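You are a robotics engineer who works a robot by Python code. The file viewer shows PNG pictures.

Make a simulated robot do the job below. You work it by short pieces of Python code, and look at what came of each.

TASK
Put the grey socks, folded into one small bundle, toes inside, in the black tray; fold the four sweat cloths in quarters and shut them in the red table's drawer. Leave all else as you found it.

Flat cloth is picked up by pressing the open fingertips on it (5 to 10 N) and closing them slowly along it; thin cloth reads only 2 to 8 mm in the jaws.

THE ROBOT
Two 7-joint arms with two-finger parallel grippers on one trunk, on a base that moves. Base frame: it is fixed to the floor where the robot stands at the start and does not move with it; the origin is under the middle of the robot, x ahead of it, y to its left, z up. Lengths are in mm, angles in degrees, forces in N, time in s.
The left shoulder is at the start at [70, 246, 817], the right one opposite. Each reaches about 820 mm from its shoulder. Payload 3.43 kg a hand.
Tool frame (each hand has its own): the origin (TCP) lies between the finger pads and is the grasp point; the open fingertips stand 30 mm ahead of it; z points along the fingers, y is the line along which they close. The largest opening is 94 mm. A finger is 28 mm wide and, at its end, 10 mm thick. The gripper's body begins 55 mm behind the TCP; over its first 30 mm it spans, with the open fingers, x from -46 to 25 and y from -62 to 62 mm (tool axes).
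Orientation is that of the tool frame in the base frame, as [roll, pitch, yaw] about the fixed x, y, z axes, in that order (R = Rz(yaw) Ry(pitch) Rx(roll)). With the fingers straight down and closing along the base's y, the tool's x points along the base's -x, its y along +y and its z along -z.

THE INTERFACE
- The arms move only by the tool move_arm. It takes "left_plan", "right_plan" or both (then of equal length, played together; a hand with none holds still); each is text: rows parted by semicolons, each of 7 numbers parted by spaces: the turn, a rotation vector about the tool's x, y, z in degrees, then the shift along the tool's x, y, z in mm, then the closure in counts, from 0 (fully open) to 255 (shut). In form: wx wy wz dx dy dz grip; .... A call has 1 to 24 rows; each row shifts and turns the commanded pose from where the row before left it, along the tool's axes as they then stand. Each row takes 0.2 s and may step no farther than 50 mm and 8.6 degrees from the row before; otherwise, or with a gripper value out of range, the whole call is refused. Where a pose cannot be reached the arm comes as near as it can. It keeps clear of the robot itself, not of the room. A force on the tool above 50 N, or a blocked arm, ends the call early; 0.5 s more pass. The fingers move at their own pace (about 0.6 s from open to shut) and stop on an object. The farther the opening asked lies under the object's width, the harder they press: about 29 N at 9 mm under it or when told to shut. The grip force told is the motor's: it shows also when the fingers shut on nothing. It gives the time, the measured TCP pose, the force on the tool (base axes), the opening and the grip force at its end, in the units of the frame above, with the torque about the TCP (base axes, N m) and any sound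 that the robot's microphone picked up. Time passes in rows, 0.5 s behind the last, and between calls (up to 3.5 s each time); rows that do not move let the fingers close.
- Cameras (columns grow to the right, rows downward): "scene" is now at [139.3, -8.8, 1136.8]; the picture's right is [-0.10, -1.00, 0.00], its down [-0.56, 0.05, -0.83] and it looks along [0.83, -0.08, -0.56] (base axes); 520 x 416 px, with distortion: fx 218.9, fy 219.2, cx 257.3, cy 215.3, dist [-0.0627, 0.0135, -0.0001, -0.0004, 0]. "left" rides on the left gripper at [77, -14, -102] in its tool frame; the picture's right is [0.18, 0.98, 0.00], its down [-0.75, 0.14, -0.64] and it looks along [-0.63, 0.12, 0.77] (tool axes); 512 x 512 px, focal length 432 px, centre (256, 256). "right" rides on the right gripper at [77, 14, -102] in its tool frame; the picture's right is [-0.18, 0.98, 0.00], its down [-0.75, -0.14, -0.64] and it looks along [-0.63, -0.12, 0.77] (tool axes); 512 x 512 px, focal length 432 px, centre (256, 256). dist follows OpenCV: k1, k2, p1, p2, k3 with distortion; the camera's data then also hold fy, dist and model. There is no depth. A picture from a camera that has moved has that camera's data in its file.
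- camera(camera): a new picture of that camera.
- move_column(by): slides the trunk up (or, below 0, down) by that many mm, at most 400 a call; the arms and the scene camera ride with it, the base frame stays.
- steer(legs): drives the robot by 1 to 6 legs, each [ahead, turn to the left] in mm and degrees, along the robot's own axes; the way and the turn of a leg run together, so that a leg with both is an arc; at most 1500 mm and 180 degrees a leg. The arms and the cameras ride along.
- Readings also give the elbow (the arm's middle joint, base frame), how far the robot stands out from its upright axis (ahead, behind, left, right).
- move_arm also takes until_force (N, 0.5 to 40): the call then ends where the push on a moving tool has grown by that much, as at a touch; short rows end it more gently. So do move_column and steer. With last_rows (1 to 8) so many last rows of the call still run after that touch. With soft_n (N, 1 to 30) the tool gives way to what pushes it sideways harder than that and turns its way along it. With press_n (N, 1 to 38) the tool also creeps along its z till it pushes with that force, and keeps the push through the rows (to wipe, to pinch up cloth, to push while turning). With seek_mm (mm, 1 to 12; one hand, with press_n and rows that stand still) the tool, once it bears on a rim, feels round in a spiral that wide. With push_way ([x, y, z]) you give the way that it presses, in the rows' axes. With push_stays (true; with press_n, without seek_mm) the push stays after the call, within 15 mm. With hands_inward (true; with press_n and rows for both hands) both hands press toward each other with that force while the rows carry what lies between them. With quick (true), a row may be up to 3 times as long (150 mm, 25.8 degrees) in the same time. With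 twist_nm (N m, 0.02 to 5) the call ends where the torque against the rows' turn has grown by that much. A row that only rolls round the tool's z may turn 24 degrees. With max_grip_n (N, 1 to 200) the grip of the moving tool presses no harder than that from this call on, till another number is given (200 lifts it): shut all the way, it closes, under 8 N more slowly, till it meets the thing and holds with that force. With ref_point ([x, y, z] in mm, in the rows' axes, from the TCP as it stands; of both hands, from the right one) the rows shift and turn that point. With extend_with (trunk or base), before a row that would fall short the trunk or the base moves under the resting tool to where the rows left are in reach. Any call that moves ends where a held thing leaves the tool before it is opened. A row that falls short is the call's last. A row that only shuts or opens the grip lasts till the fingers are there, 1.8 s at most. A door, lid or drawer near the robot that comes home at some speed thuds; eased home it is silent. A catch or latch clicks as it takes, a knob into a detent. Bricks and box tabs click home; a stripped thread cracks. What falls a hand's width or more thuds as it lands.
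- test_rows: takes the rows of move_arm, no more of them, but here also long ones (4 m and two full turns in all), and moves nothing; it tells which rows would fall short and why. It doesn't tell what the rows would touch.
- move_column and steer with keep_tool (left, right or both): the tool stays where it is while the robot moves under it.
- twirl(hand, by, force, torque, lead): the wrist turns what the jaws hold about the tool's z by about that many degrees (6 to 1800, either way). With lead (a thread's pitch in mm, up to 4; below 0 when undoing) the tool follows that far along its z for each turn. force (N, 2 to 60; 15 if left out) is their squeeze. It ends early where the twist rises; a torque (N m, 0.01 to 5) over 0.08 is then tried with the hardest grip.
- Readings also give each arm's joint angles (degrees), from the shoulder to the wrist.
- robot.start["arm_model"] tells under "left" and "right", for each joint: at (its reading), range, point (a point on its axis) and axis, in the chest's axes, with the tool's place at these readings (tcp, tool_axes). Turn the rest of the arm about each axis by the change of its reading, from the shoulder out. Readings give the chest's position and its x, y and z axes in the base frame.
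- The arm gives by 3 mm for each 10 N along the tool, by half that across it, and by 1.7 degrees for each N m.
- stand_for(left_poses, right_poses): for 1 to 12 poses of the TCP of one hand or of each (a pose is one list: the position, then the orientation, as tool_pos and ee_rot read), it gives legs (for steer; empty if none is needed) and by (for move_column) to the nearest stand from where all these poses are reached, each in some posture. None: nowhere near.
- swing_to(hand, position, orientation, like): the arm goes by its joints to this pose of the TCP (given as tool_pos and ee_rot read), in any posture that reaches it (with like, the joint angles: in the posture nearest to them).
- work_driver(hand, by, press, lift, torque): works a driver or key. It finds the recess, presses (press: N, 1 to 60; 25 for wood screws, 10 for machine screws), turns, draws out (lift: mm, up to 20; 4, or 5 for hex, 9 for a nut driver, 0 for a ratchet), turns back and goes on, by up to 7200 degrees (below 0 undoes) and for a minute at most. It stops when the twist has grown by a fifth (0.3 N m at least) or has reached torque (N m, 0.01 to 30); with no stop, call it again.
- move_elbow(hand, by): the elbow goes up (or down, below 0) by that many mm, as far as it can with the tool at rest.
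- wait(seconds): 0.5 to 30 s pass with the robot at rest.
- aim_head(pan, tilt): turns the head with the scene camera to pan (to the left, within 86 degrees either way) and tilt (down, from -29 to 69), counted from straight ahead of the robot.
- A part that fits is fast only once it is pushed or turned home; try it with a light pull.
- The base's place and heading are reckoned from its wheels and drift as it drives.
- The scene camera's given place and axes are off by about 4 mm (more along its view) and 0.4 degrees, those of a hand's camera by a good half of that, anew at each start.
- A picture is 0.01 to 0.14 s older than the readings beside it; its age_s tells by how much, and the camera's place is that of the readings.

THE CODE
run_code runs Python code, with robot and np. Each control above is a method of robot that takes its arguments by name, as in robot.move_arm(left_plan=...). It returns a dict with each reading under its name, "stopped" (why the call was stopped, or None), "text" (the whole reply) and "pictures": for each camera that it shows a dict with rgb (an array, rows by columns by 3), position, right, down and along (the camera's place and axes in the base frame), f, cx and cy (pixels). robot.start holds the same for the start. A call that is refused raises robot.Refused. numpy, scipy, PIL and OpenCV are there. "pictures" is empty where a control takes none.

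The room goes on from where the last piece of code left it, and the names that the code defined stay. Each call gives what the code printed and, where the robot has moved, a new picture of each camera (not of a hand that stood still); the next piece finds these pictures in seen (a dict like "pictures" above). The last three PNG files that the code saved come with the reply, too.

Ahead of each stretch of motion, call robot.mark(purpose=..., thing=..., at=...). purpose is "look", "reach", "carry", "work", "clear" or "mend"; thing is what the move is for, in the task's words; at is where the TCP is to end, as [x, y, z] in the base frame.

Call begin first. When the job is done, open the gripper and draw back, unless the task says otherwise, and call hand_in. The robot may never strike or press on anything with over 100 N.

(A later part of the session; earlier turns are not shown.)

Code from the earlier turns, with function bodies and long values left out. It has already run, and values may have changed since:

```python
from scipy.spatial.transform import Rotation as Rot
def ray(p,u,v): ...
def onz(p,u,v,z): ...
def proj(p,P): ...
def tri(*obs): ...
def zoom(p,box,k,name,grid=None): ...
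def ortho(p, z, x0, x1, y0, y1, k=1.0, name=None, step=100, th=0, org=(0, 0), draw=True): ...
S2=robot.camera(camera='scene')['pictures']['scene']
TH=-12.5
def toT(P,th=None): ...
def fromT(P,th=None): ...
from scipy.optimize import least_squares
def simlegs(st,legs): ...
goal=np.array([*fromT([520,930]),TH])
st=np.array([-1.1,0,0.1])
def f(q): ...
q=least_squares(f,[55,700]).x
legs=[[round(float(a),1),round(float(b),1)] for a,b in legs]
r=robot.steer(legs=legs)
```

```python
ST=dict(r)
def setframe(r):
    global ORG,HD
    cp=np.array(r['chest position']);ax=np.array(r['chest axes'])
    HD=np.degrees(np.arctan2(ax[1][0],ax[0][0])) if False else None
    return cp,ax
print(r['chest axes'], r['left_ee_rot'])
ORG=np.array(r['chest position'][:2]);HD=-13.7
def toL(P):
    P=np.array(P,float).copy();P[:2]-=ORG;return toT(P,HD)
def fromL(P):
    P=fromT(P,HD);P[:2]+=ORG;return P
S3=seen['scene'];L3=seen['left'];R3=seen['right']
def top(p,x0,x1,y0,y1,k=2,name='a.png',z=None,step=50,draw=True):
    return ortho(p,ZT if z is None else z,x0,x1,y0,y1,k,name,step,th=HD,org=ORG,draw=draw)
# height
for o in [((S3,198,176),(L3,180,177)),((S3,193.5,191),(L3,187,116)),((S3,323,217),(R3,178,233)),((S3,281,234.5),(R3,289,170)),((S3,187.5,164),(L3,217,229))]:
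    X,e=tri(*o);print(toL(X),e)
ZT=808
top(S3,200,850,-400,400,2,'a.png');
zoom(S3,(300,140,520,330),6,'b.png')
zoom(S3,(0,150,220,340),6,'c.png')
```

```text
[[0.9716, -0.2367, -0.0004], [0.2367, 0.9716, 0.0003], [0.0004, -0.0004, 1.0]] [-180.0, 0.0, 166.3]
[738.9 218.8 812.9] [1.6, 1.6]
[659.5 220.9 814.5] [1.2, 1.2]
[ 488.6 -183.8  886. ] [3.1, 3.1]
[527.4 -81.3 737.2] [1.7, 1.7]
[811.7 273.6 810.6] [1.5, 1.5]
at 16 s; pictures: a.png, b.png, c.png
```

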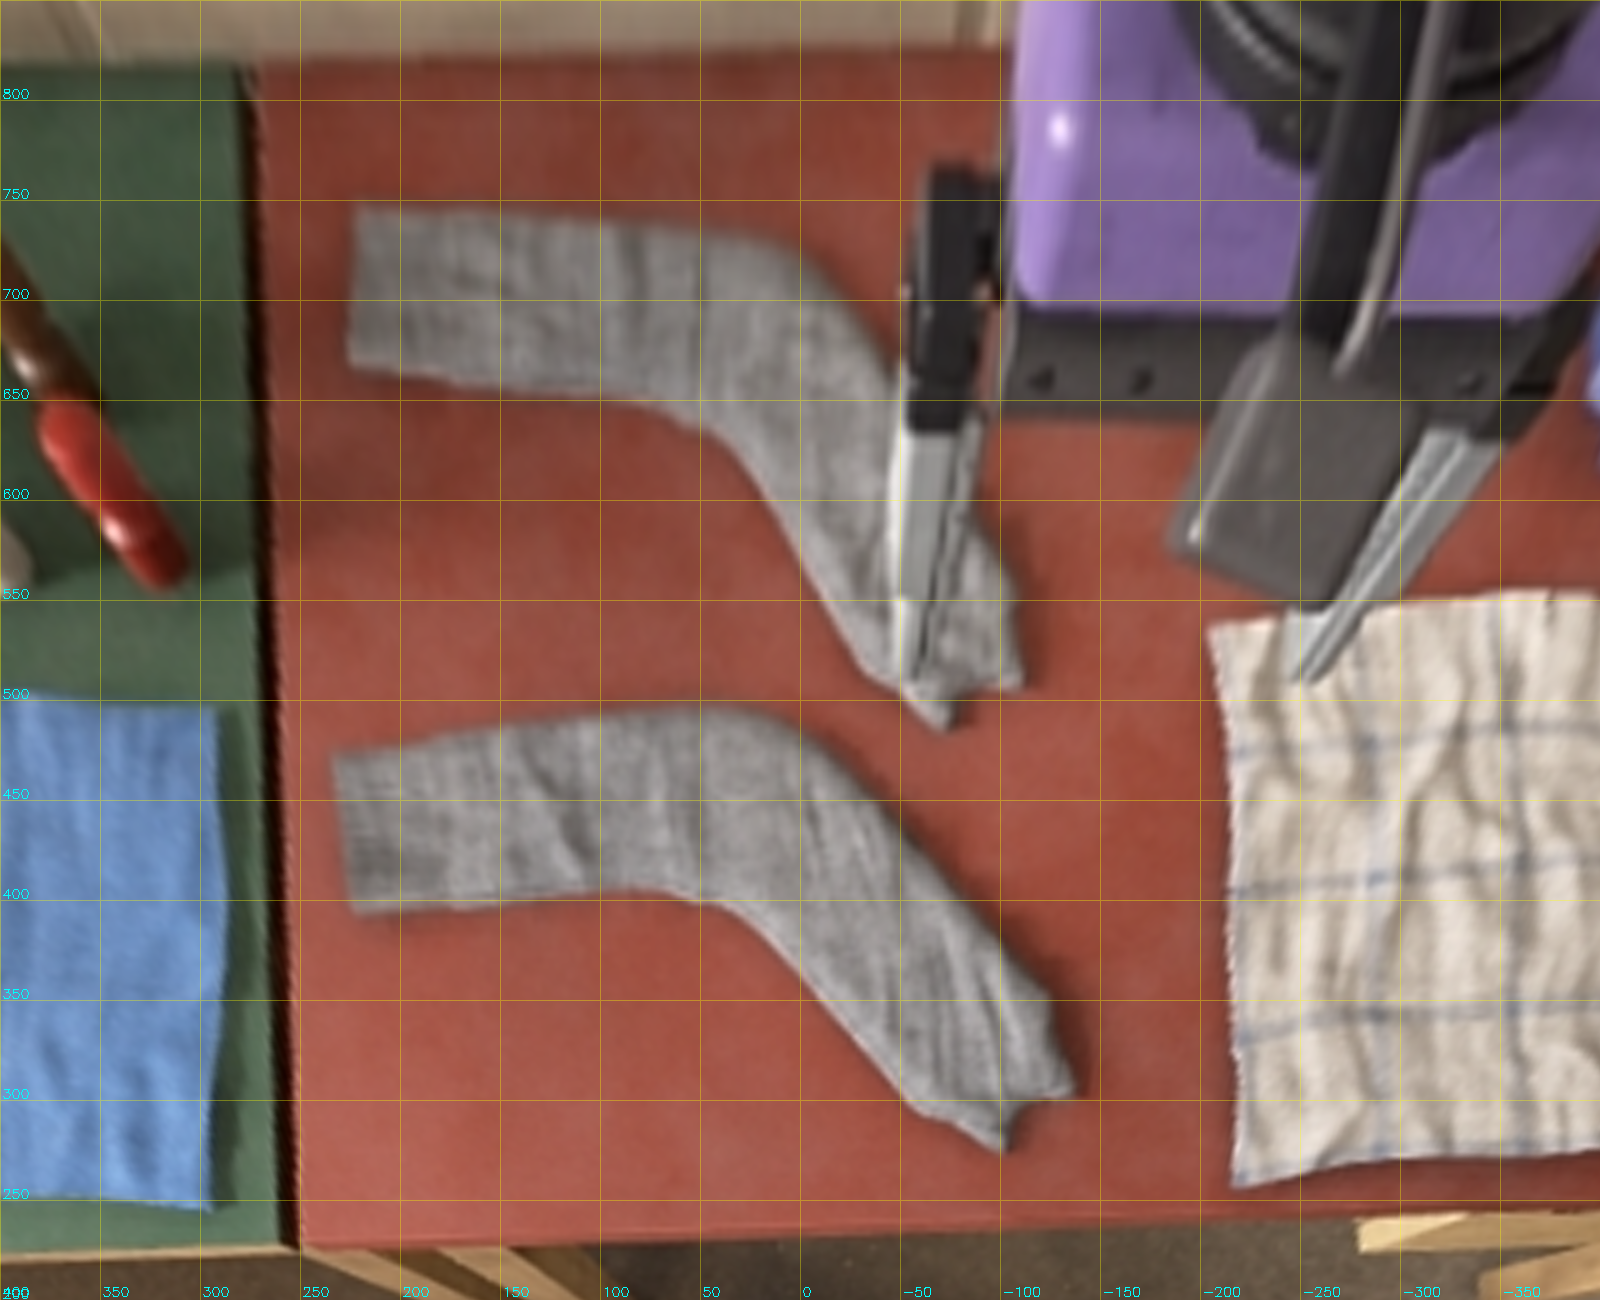

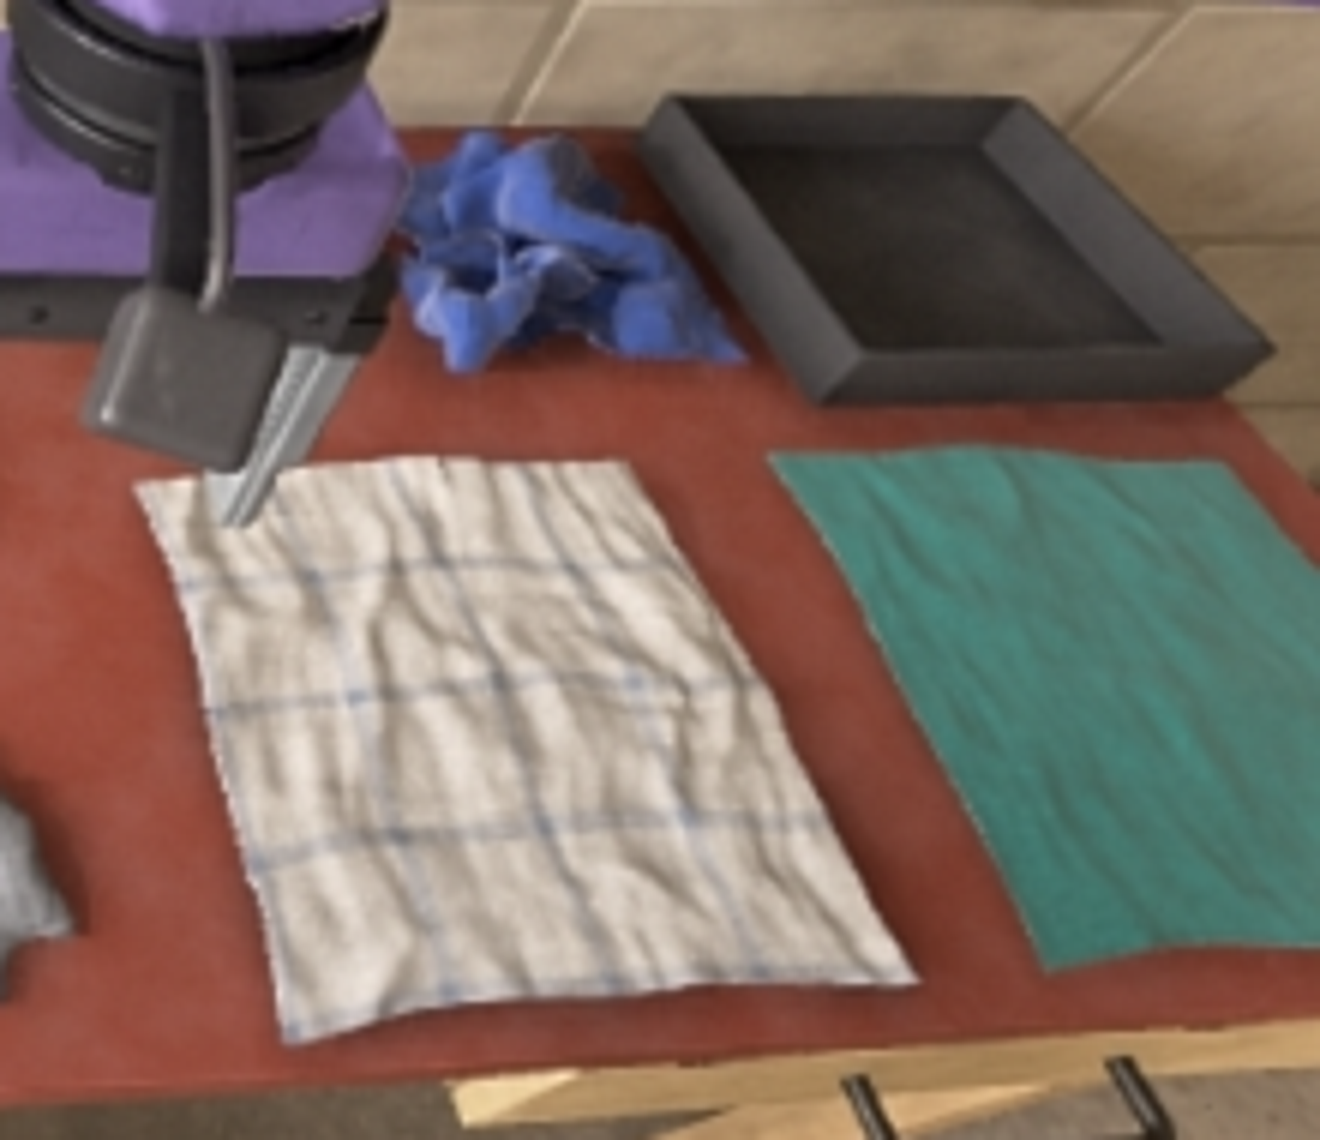

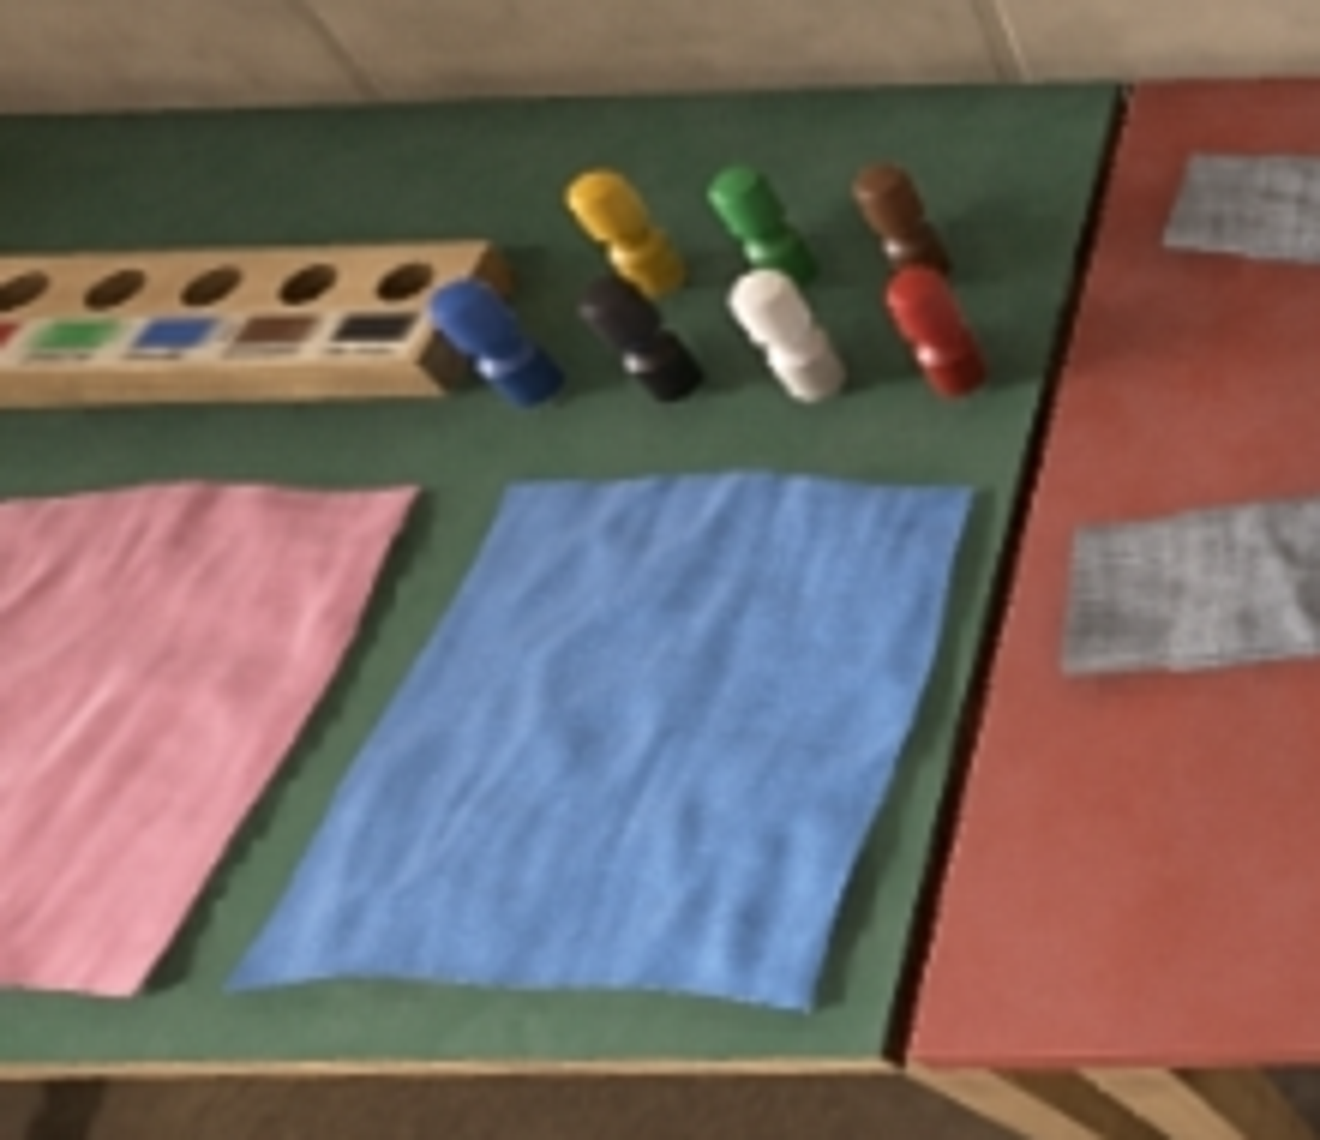

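```python
from scipy.spatial.transform import Slerp
from scipy.interpolate import PchipInterpolator
ZT=809.
RD=np.diag([-1.,1,-1])
def Rz(a): return Rot.from_euler('z',a,degrees=True).as_matrix()
def ori(psi,tilt=0,tdir=0):
    # fingers lean by tilt toward local heading tdir; psi = turn about the vertical
    ax=np.array([np.sin(np.radians(tdir)),-np.cos(np.radians(tdir)),0])
    return Rot.from_rotvec(ax*np.radians(tilt)).as_matrix()@Rz(psi)@RD
def cnt(w): return float(np.clip(255*(1-w/94.),0,255))
GR={'left':94.,'right':94.}
def cur(h):
    R=Rz(-HD)@Rot.from_euler('xyz',ST[h+'_ee_rot'],degrees=True).as_matrix()
    return toL(ST[h+'_tool_pos'])+30*R[:,2],R     # fingertip point, local
def traj(h,keys):
    # keys: (row index, tip xyz, R or None, opening or None)
    p0,R0=cur(h);ts=[0];ps=[p0];Rs=[R0];ws=[GR[h]]
    for t,p,R,w in keys:
        ts.append(t);ps.append(ps[-1] if p is None else np.array(p,float));Rs.append(Rs[-1] if R is None else R);ws.append(ws[-1] if w is None else w)
    n=int(ts[-1]);tt=np.arange(n+1)
    P=PchipInterpolator(ts,np.array(ps))(tt) if len(ts)>2 else np.array([np.interp(tt,ts,np.array(ps)[:,i]) for i in range(3)]).T
    RR=Slerp(ts,Rot.from_matrix(np.array(Rs)))(tt).as_matrix()
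    W=np.interp(tt,ts,ws)
    return P,RR,W
def rows(P,RR,W):
    T=P-30*RR[:,:,2];out=[];mx=[0,0]
    for i in range(1,len(P)):
        rv=np.degrees(Rot.from_matrix(RR[i-1].T@RR[i]).as_rotvec());d=RR[i-1].T@(T[i]-T[i-1])
        mx=[max(mx[0],np.linalg.norm(d)),max(mx[1],np.linalg.norm(rv))]
        rv[np.abs(rv)<5e-4]=0;d[np.abs(d)<5e-3]=0
        out.append(' '.join('%.3f'%v for v in rv)+' '+' '.join('%.2f'%v for v in d)+' %d'%round(cnt(W[i])))
    return '; '.join(out),mx
def status(r=None):
    r=r or ST
    for h in('left','right'):
        p,R=cur(h);F=toT(r[h+'_wrist_force'],HD)
        print(h,'tip',p,'z',np.round(R[:,2],2).tolist(),'y',np.round(R[:,1],2).tolist(),'F',F,'w',r[h+'_grip_width'],'gf',r[h+'_grip_force'],'q',r[h+'_joint angles'],'elb',toL(r[h+'_elbow']))
    print('t',r['t'],'stopped',r['stopped'],'chest',toL(r['chest position']))
    extra=[l for l in r['text'].split('\n') if not any(l.startswith(k) for k in('t:','left_','right_','trunk tr','robot x','stands','chest','head pan'))]
    if extra: print('TEXT',extra)
def upd(r):
    for k,v in r.items():
        if k!='pictures': ST[k]=v
def go(left=None,right=None,test=False,quiet=False,**kw):
    a={};n=max([k[-1][0] for k in(left,right) if k]);last={}
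    for h,k in(('left',left),('right',right)):
        if k:
            k=list(k)
            if k[-1][0]<n:k.append((n,None,None,None))
            P,RR,W=traj(h,k);a[h+'_plan'],mx=rows(P,RR,W);last[h]=W[-1]
            if test or mx[0]>50 or mx[1]>8.6: print(h,'max step',np.round(mx,1))
    if test:
        r=robot.test_rows(**a);print(r['text']);return r
    r=robot.move_arm(**a,**kw);upd(r);GR.update(last)
    if not quiet or r['stopped']: status(r)
    return r
def mark(purpose,thing,tip,R=None):
    tcp=np.array(tip,float)-30*((R if R is not None else RD)[:,2])
    robot.mark(purpose=purpose,thing=thing,at=[round(float(v),1) for v in fromL(tcp)])
def snap(c='scene'): return robot.camera(camera=c)['pictures'][c]
status()
RA=ori(-6,20,-6);RB=ori(26,0)
go(left=[(12,(700,186,ZT+60),RA,50),(15,(700,186,ZT),None,None)],right=[(12,(541,-68,ZT+60),RB,50),(15,(541,-68,ZT),None,None)],test=True);
```

```text
left tip [ 537.4  274.6 1155.3] z [0.0, -0.0, -1.0] y [-0.0, 1.0, -0.0] F [ 0.5 -0.6 -0.8] w 94.0 gf 0.0 q [151.5, 24.3, 33.9, 64.2, 8.5, -124.5, 59.9] elb [ 220.3  350.7 1293. ]
right tip [ 346.7  -89.2 1065.9] z [0.0, 0.0, -1.0] y [-0.0, 1.0, 0.0] F [ 0.3  0.1 -0.2] w 94.0 gf 0.0 q [152.4, 35.0, 65.4, 115.3, -6.8, -104.2, 99.5] elb [ 197.1 -389.9 1285. ]
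t 16.4 stopped None chest [   0.     0.  1067.1]
left max step [37.4  1.7]
right max step [31.7  2.2]
every row is in reach
at 16 s; pictures: scene
```

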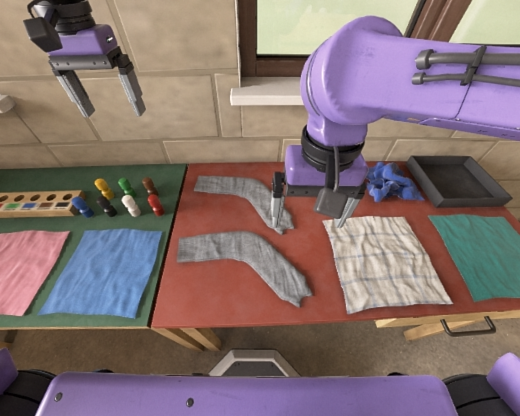

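```python
mark("reach","grey socks",(700,186,ZT),RA)
r=go(left=[(12,(685,186,ZT+55),RA,50)],right=[(12,(541,-68,ZT+55),RB,54)])
L4=r['pictures']['left'];R4=r['pictures']['right'];S4=r['pictures']['scene']
top(L4,620,820,80,300,4,'a.png',z=812,step=20);
top(R4,440,700,-180,60,4,'b.png',z=812,step=20);
```

```text
left tip [684.7 186.  864.5] z [0.34, -0.03, -0.94] y [0.1, 0.99, 0.0] F [ 0.7 -1.3  0. ] w 50.0 gf 0.0 q [120.8, 18.1, 35.6, 70.8, -38.9, -55.6, 42.1] elb [ 322.5  320.  1190. ]
right tip [540.1 -67.6 864.7] z [-0.0, -0.0, -1.0] y [-0.43, 0.9, -0.0] F [-0.2  0.3 -0.5] w 54.0 gf 0.1 q [112.3, 20.1, 63.1, 83.9, -40.1, -89.4, 56.2] elb [ 334.5 -320.4 1161. ]
t 19.3 stopped None chest [  -0.8    0.2 1066.7]
TEXT ["left joints allow a turn about the tool's z of: [230.0, -180.0]", "right joints allow a turn about the tool's z of: [160.0, -270.0]"]
Traceback (most recent call last):
  File "code10", line 4, in <module>
    L4=r['pictures']['left'];R4=r['pictures']['right'];S4=r['pictures']['scene']
       ~~~~~~~~~~~~~^^^^^^^^
KeyError: 'left'
at 19 s; pictures: scene, right, left
```

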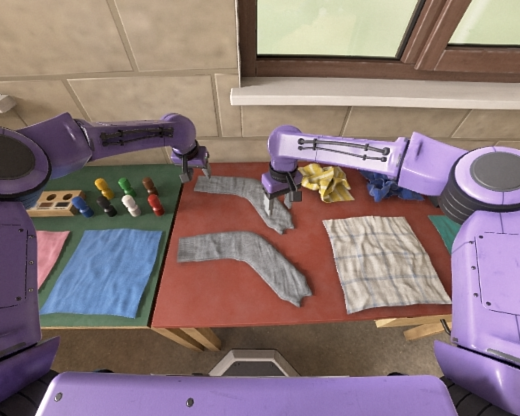

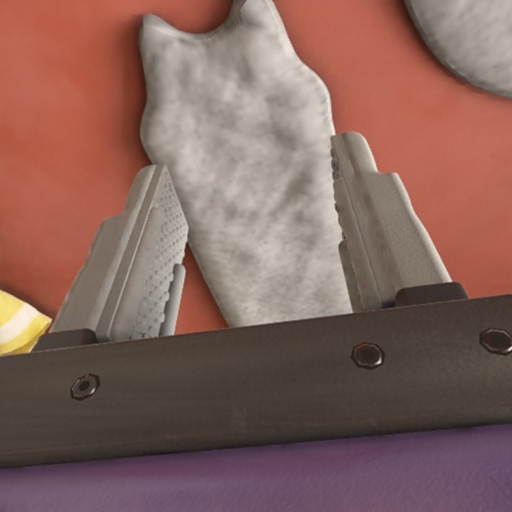

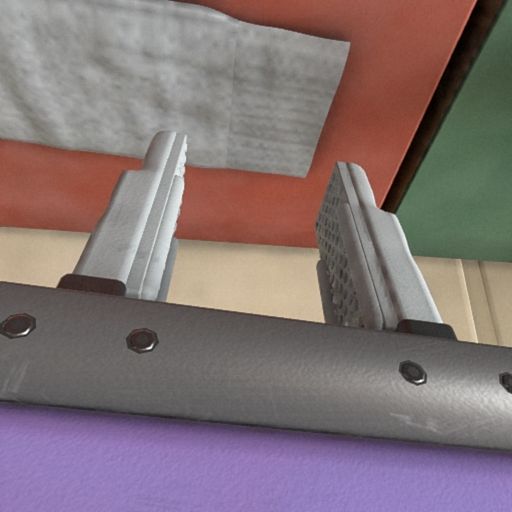

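```python
L4=seen['left'];R4=seen['right'];S4=seen['scene']
for o in [((L4,307,177),(L3,180,177)),((L4,350,42),(L3,187,116)),((R4,147,14),(R3,254,195))]:
    X,e=tri(*o);print(toL(X),e)
top(L4,620,820,80,300,4,'a.png',z=812,step=20);
top(R4,440,700,-180,60,4,'b.png',z=812,step=20);
top(R3,330,700,-250,100,3,'c.png',z=812,step=20);
```

```text
[747.5 216.2 801.3] [0.4, 0.4]
[665.9 218.8 802.4] [0.3, 0.3]
[ 511.1 -121.   804.2] [0.8, 0.8]
at 19 s; pictures: a.png, b.png, c.png
```

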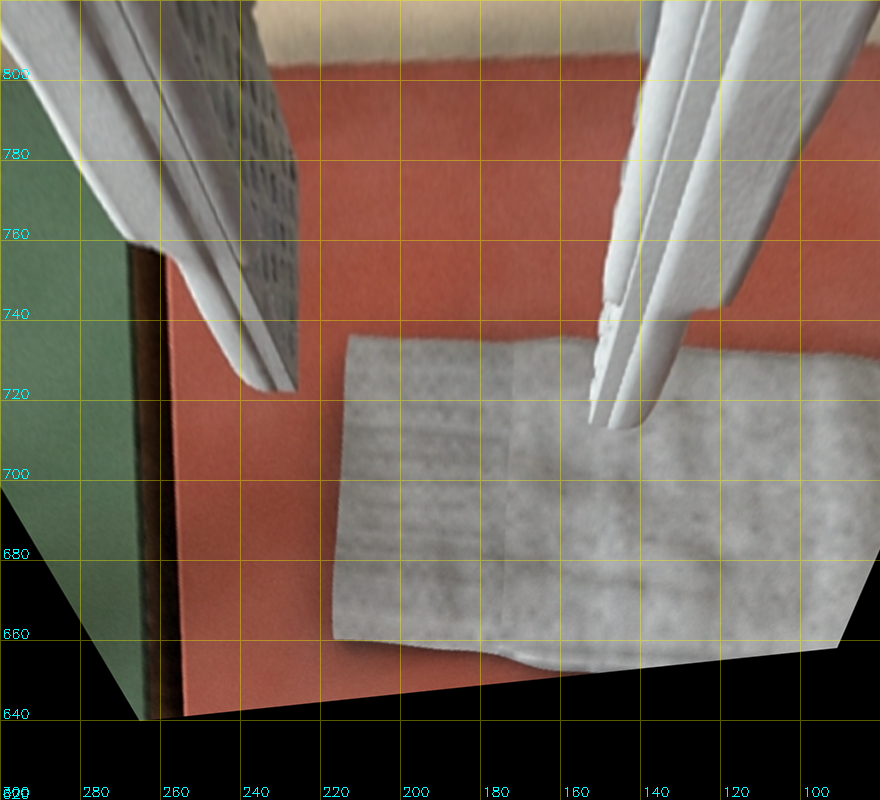

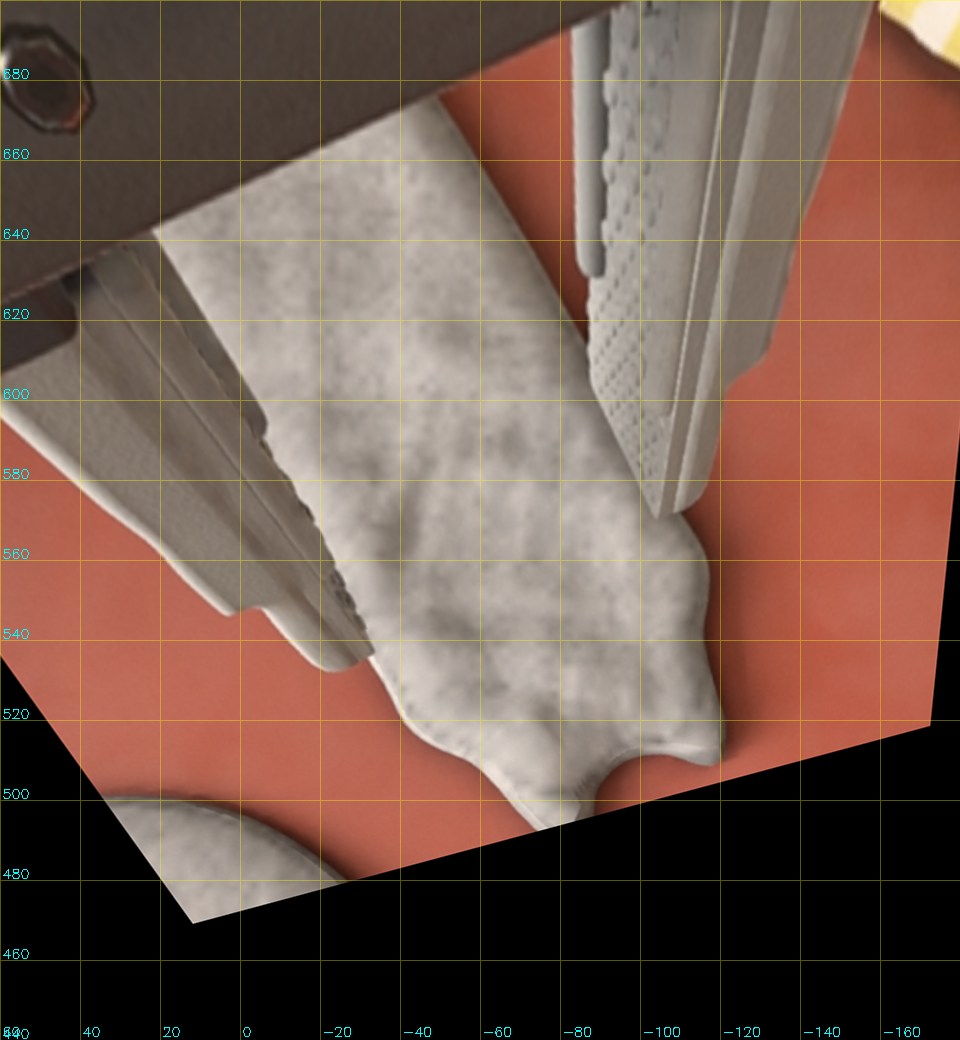

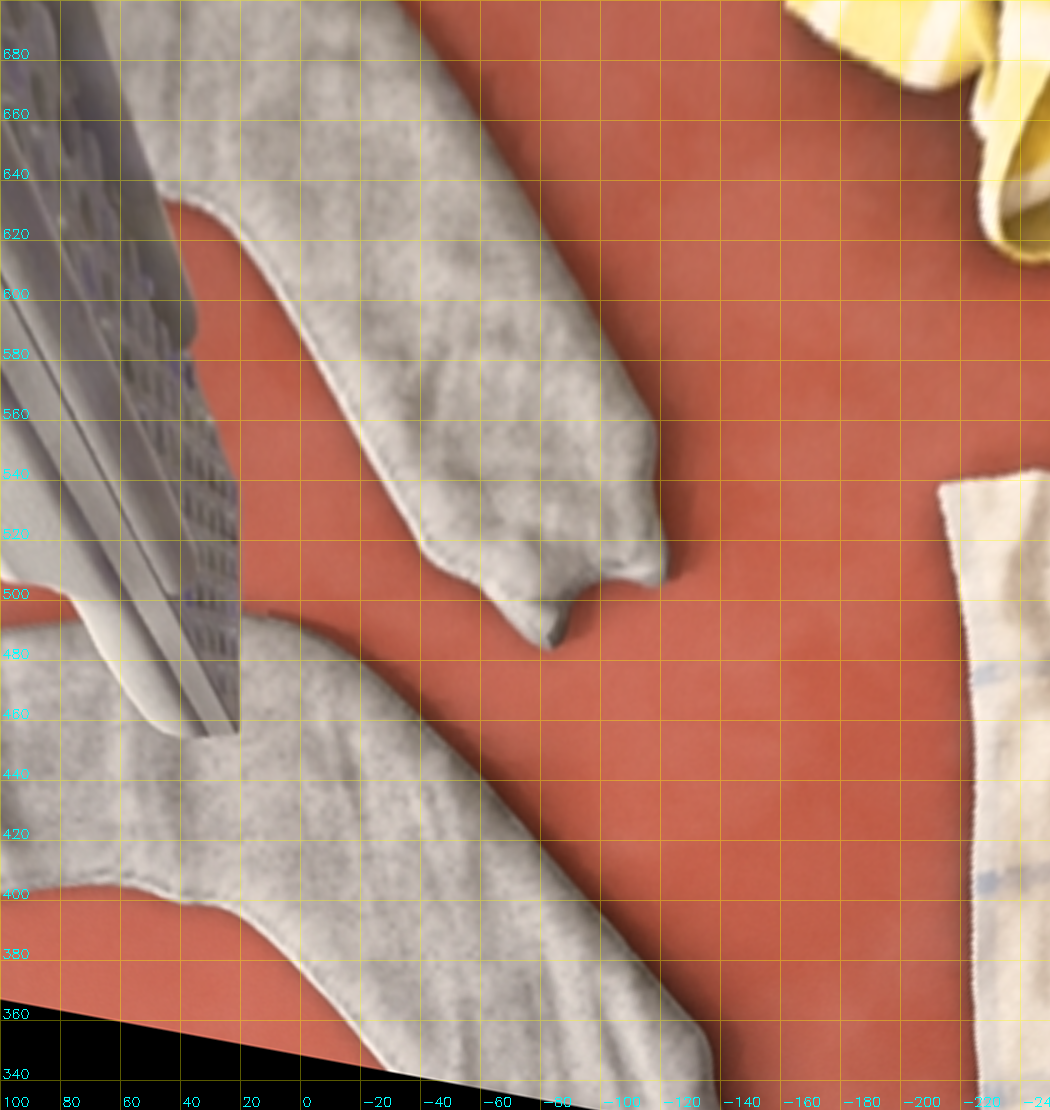

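```python
ZT=800.
RB=ori(31,0)
go(left=[(4,(713,179,ZT+13),RA,50)],right=[(4,(541,-78,ZT+9),RB,54)],quiet=True)
mark("work","grey socks",(710,156,ZT+5),RA)
pl,_=cur('left');pr,_=cur('right')
r=go(left=[(4,pl,None,50),(12,pl+[-2.4,-23,0],None,0),(13,None,None,0)],right=[(4,pr,None,54),(12,pr,None,0),(13,None,None,0)],press_n=7)
```

```text
left tip [714.6 156.5 806.9] z [0.35, -0.04, -0.94] y [0.11, 0.99, 0.0] F [0.8 1.2 6. ] w 7.3 gf 3.1 q [108.5, 10.1, 36.4, 56.0, -37.5, -53.3, 38.8] elb [ 350.8  279.7 1136. ]
right tip [541.3 -77.5 803.4] z [0.0, 0.01, -1.0] y [-0.52, 0.86, 0.0] F [-0.7  0.1  6.9] w 3.8 gf 27.7 q [105.4, 21.5, 62.0, 84.4, -48.8, -82.6, 48.8] elb [ 342.5 -327.7 1128. ]
t 23.5 stopped None chest [  -2.2    0.4 1067.3]
TEXT ["left joints allow a turn about the tool's z of: [220.0, -170.0]", "right joints allow a turn about the tool's z of: [170.0, -240.0]"]
at 24 s; pictures: scene, right, left
```

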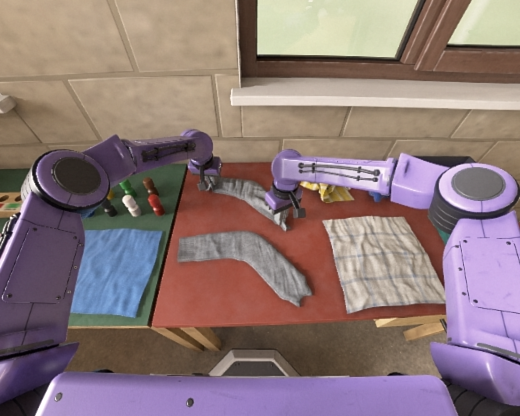

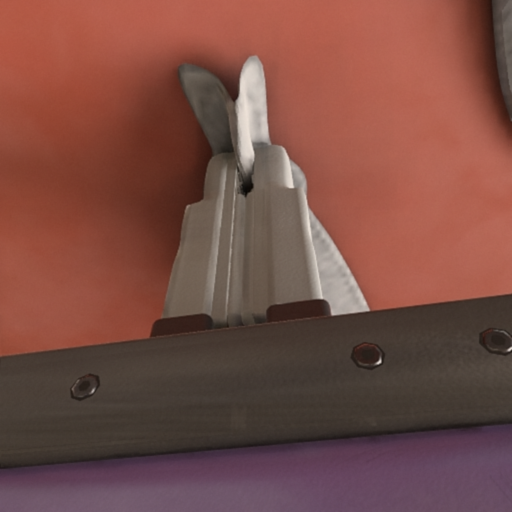

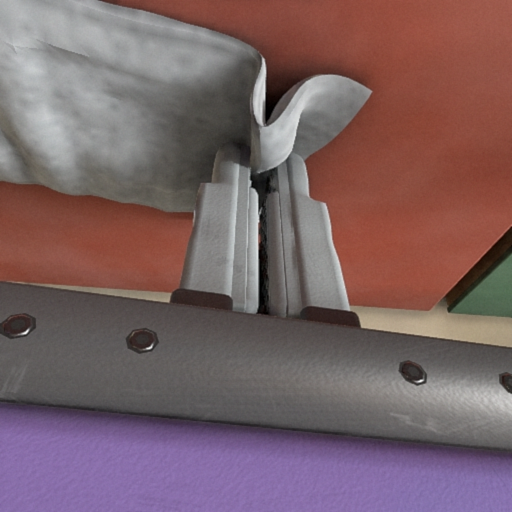

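```python
def px(p,x,y,z): return proj(p,fromL([x,y,z]))[0]
def L_(p,u,v,z=802): return toL(onz(p,u,v,z))
pairs=[(px(S3,746,222,808),[747.5,216.2,801.3]),(px(S3,667,226,808),[665.9,218.8,802.4]),
       (px(S3,507,-110,808),[511,-121,804]),(px(S3,484,-72,808),L_(R3,290,170,804)),
       (px(S3,537,-204,808),L_(R3,178,233)),(px(S3,818,272,808),L_(L3,217,229,800))]
CAL=np.zeros(6)
def fix(p,c=None):
    c=CAL if c is None else c
    A=np.array([p['right'],p['down'],p['along']],float).T
    u,_,vt=np.linalg.svd(A);A=u@vt
    B=A@Rot.from_rotvec(np.radians(c[:3])).as_matrix()
    q=dict(p);q['right'],q['down'],q['along']=B.T;q['position']=np.array(p['position'])+A@c[3:]
    return q
CALOBS=[(S3,uv,fromL(P)) for uv,P in pairs]
def calib():
    global CAL
    f=lambda c:np.concatenate([(proj(fix(p,c),P)[0]-uv)/0.6 for p,uv,P in CALOBS]+[c[:3]/0.5,c[3:]/np.array([4,4,6])])
    o=least_squares(f,np.zeros(6));CAL=o.x;print(np.round(CAL,2).tolist(),np.round(o.fun[:-6]*.6,1))
calib()
top(fix(S3),220,800,-250,300,2,'a.png',z=802,step=20);
```

```text
[-0.03, 0.39, -0.91, 3.03, -0.36, -2.2] [ 0.4  0.1  0.4  0.3  0.4  0.2 -0.4 -0.3  0.2 -0.3 -1.   0. ]
at 24 s; pictures: a.png
```

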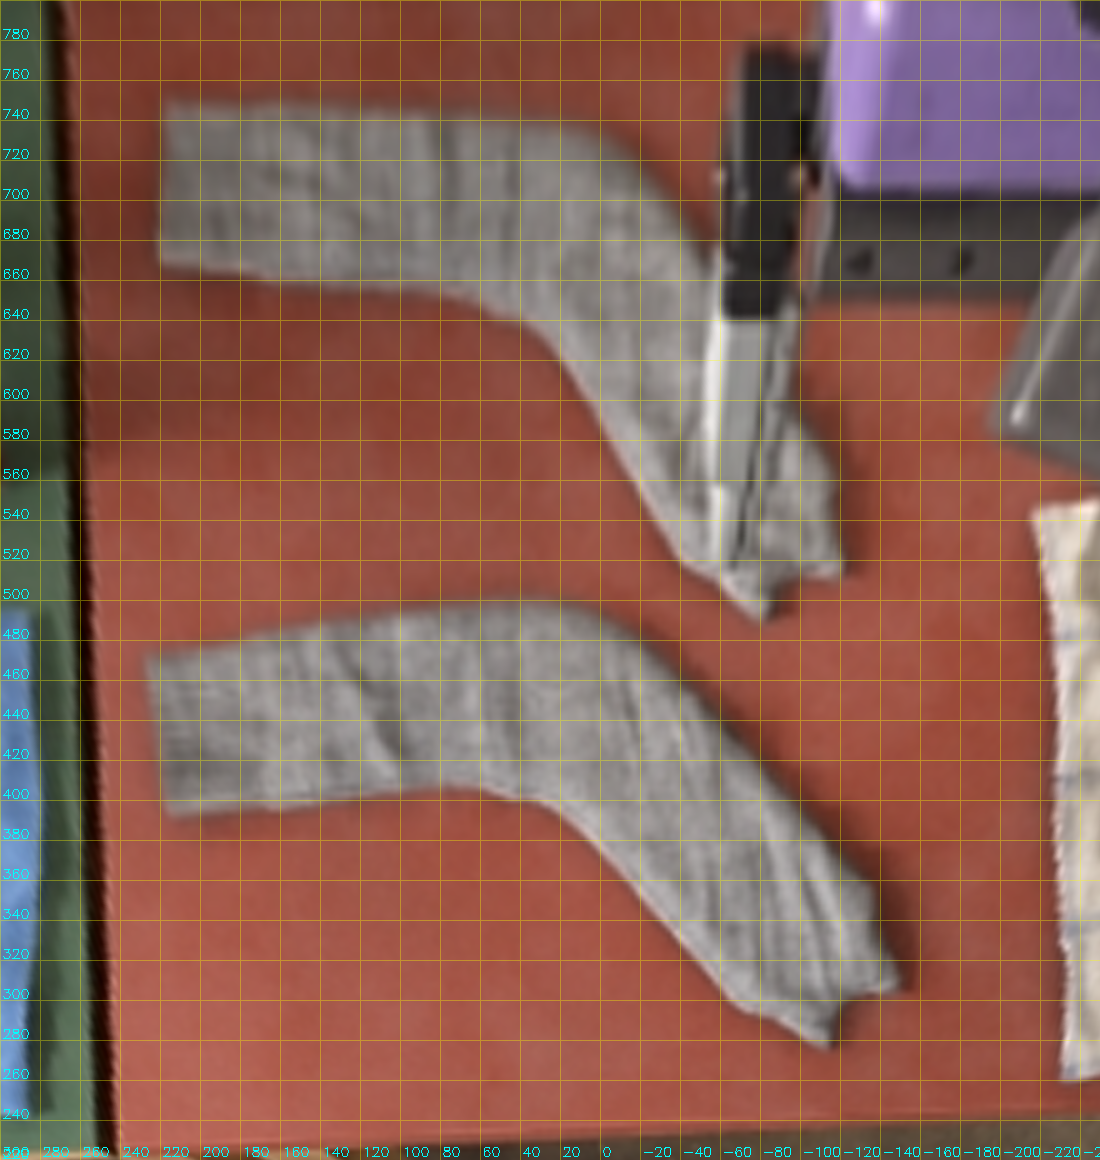

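```python
TL=np.array([451.4,162.1,ZT]);TR=np.array([326.9,-101.1,ZT]);nn=np.array([0.92,-0.39,0])
RA2=Rz(11.2)@RA;RB2=Rz(11.2)@RB
mark("carry","grey socks",TL+[0,0,10],RA2)
r=go(left=[(3,(690,158,ZT+65),None,0),(7,(610,145,ZT+125),RA2,0),(10,TL+nn*85+[0,0,118],RA2,0)],
     right=[(3,(522,-84,ZT+62),None,0),(7,(462,-118,ZT+122),RB2,0),(10,TR+nn*85+[0,0,115],RB2,0)])
S=fix(snap());zoom(S,(150,130,350,330),5,'a.png')
```

```text
left tip [530.5 128.6 913.2] z [0.34, 0.02, -0.94] y [-0.09, 1.0, -0.0] F [ 1.  -0.8 -0.7] w 3.8 gf 28.7 q [150.7, 12.4, 28.9, 109.8, -39.7, -46.9, 72.9] elb [ 231.9  294.8 1303. ]
right tip [ 406.1 -133.9  911.9] z [-0.0, -0.01, -1.0] y [-0.67, 0.74, -0.0] F [ 0.4  0.3 -0.6] w 3.8 gf 27.4 q [127.2, 43.9, 62.9, 120.9, -39.3, -93.3, 53.9] elb [ 258.7 -427.4 1193. ]
t 26.1 stopped None chest [   0.2    0.4 1066.7]
TEXT ["left joints allow a turn about the tool's z of: [270.0, -150.0]", "right joints allow a turn about the tool's z of: [190.0, -270.0]"]
at 26 s; pictures: scene, right, left, a.png
```

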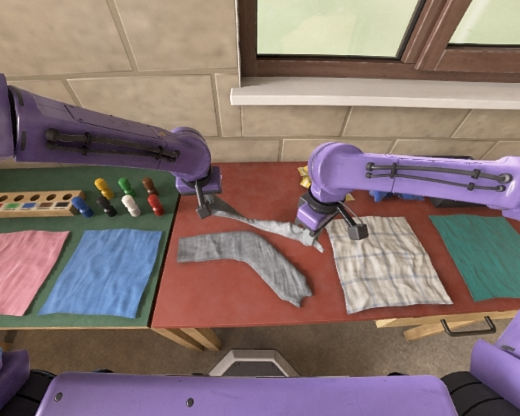

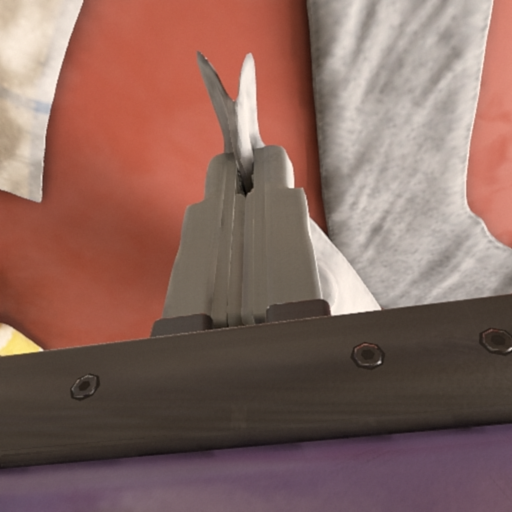

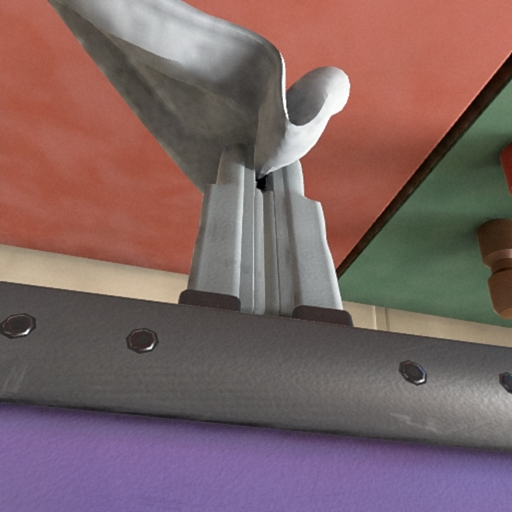

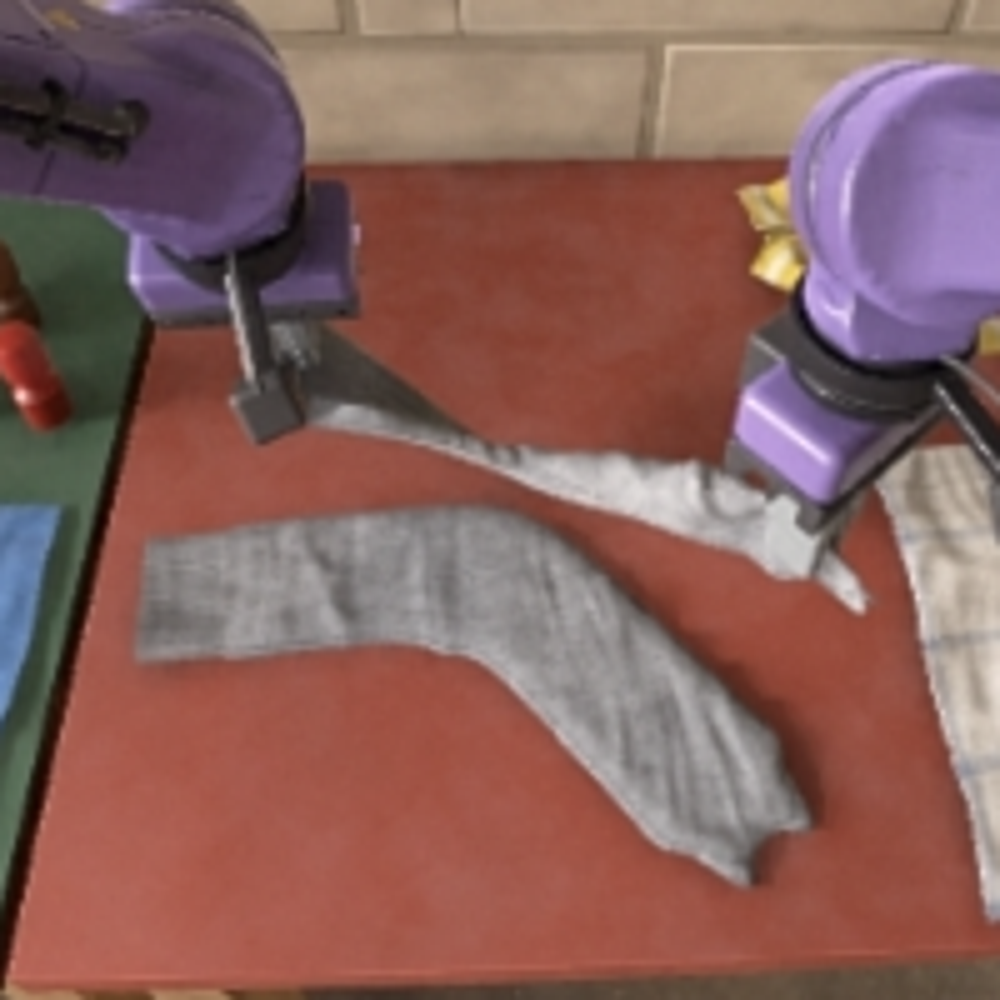

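```python
r=go(left=[(3,TL+nn*52+[0,0,95],RA2,0),(6,TL+nn*18+[0,0,55],RA2,0),(10,TL+[0,0,14],RA2,0)],
     right=[(3,TR+nn*52+[0,0,92],RB2,0),(6,TR+nn*18+[0,0,52],RB2,0),(10,TR+[0,0,11],RB2,0)])
S=fix(snap());zoom(S,(150,160,350,330),5,'a.png')
top(S,220,600,-250,300,2,'b.png',z=804,step=20);
```

```text
left tip [450.8 161.6 815. ] z [0.34, 0.03, -0.94] y [-0.09, 1.0, 0.0] F [ 0.1 -1.   0.6] w 3.8 gf 29.2 q [153.3, -2.3, 16.7, 129.3, -62.7, -15.7, 88.4] elb [ 224.9  226.2 1313. ]
right tip [ 326.8 -101.1  811. ] z [0.01, 0.01, -1.0] y [-0.67, 0.74, 0.0] F [0.6 0.1 0.5] w 3.8 gf 27.4 q [117.6, 38.9, 58.3, 135.1, -62.3, -77.2, 68.4] elb [ 290.1 -408.4 1165. ]
t 29.0 stopped None chest [  -0.3    0.  1067.3]
TEXT ["left joints allow a turn about the tool's z of: [280.0, -160.0]", "right joints allow a turn about the tool's z of: [190.0, -280.0]"]
at 29 s; pictures: scene, right, left, a.png, b.png
```

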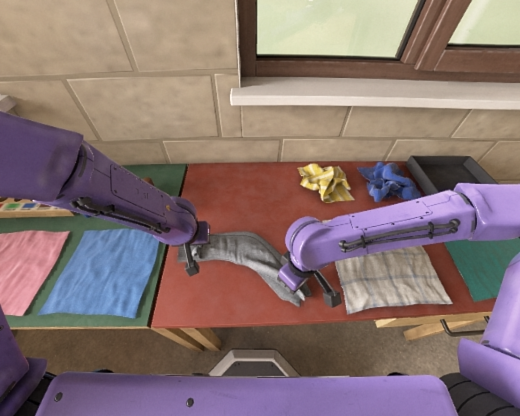

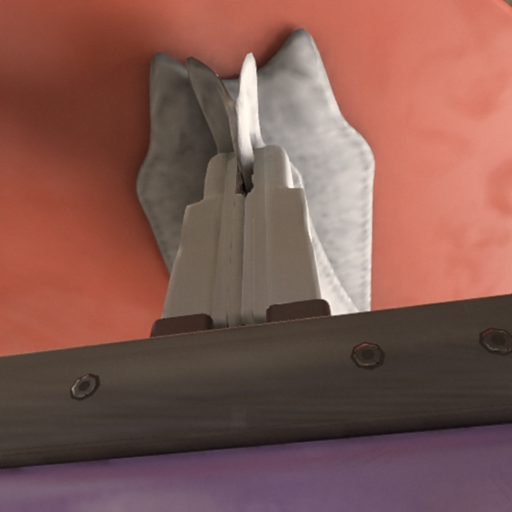

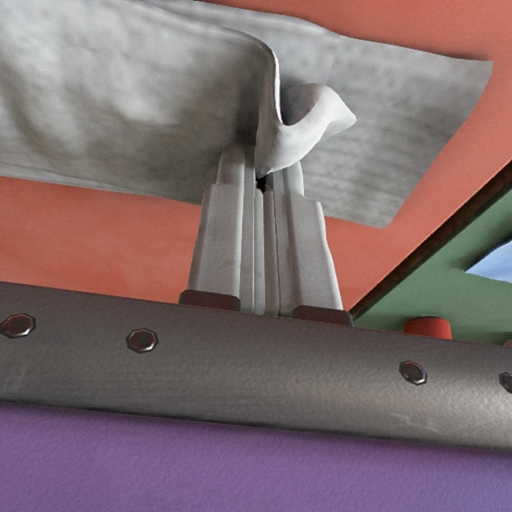

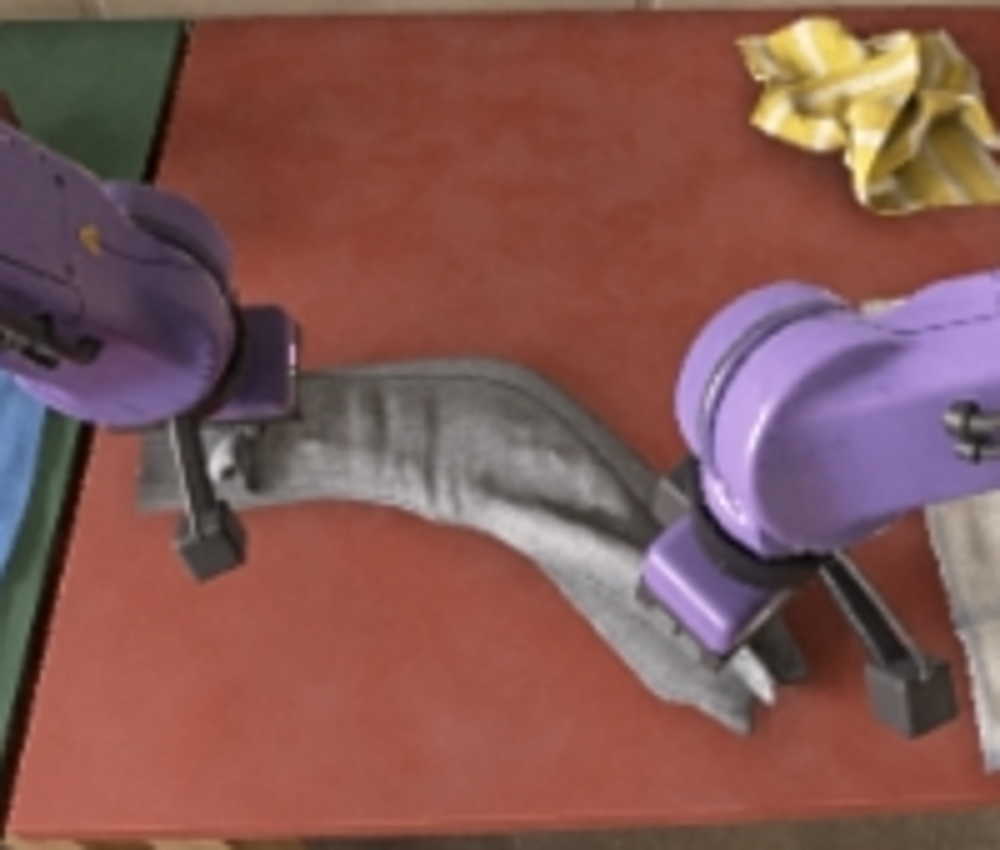

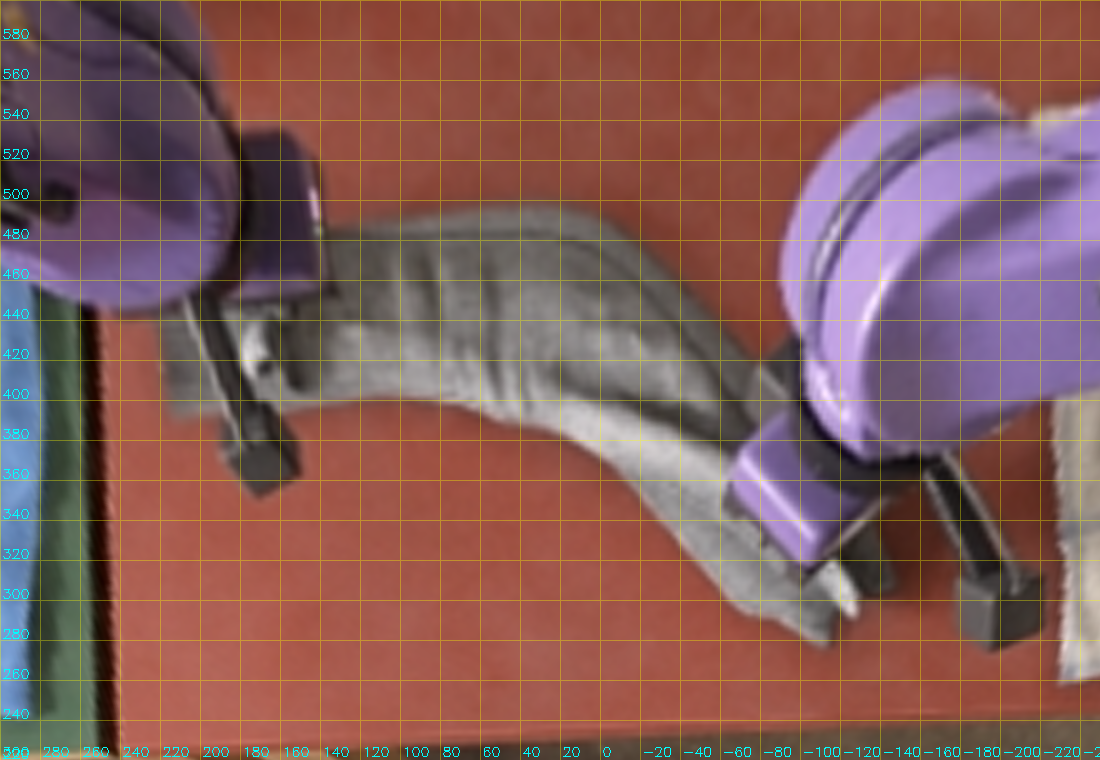

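```python
mark("clear","grey socks",(440,150,ZT+70))
pl,_=cur('left');pr,_=cur('right')
a=np.array([451.4,162.1,ZT+10.5]);b=a+[-2,24,0]
RT0=ori(41,28,41)
r=go(left=[(2,a,RA2,0),(7,b,RA2,52),(10,b+[-5,-5,60],RA2,58),(15,(390,90,ZT+110),ori(22,18,25),58)],
     right=[(2,pr+[0,0,-1],RB2,0),(5,None,RB2,44),(8,pr+[5,-10,70],RB2,44),(15,(400,-330,ZT+190),ori(50),60)])
S=fix(snap());zoom(S,(150,160,350,330),5,'a.png')
top(S,220,600,-250,300,2,'b.png',z=804,step=20);
```

```text
right max step [52.1  1.1]
Traceback (most recent call last):
  File "code16", line 6, in <module>
    r=go(left=[(2,a,RA2,0),(7,b,RA2,52),(10,b+[-5,-5,60],RA2,58),(15,(390,90,ZT+110),ori(22,18,25),58)],
  File "code9", line 55, in go
    r=robot.move_arm(**a,**kw);upd(r);GR.update(last)
Refused: row 15 steps farther than a row can; nothing moved
at 29 s; pictures: scene
```

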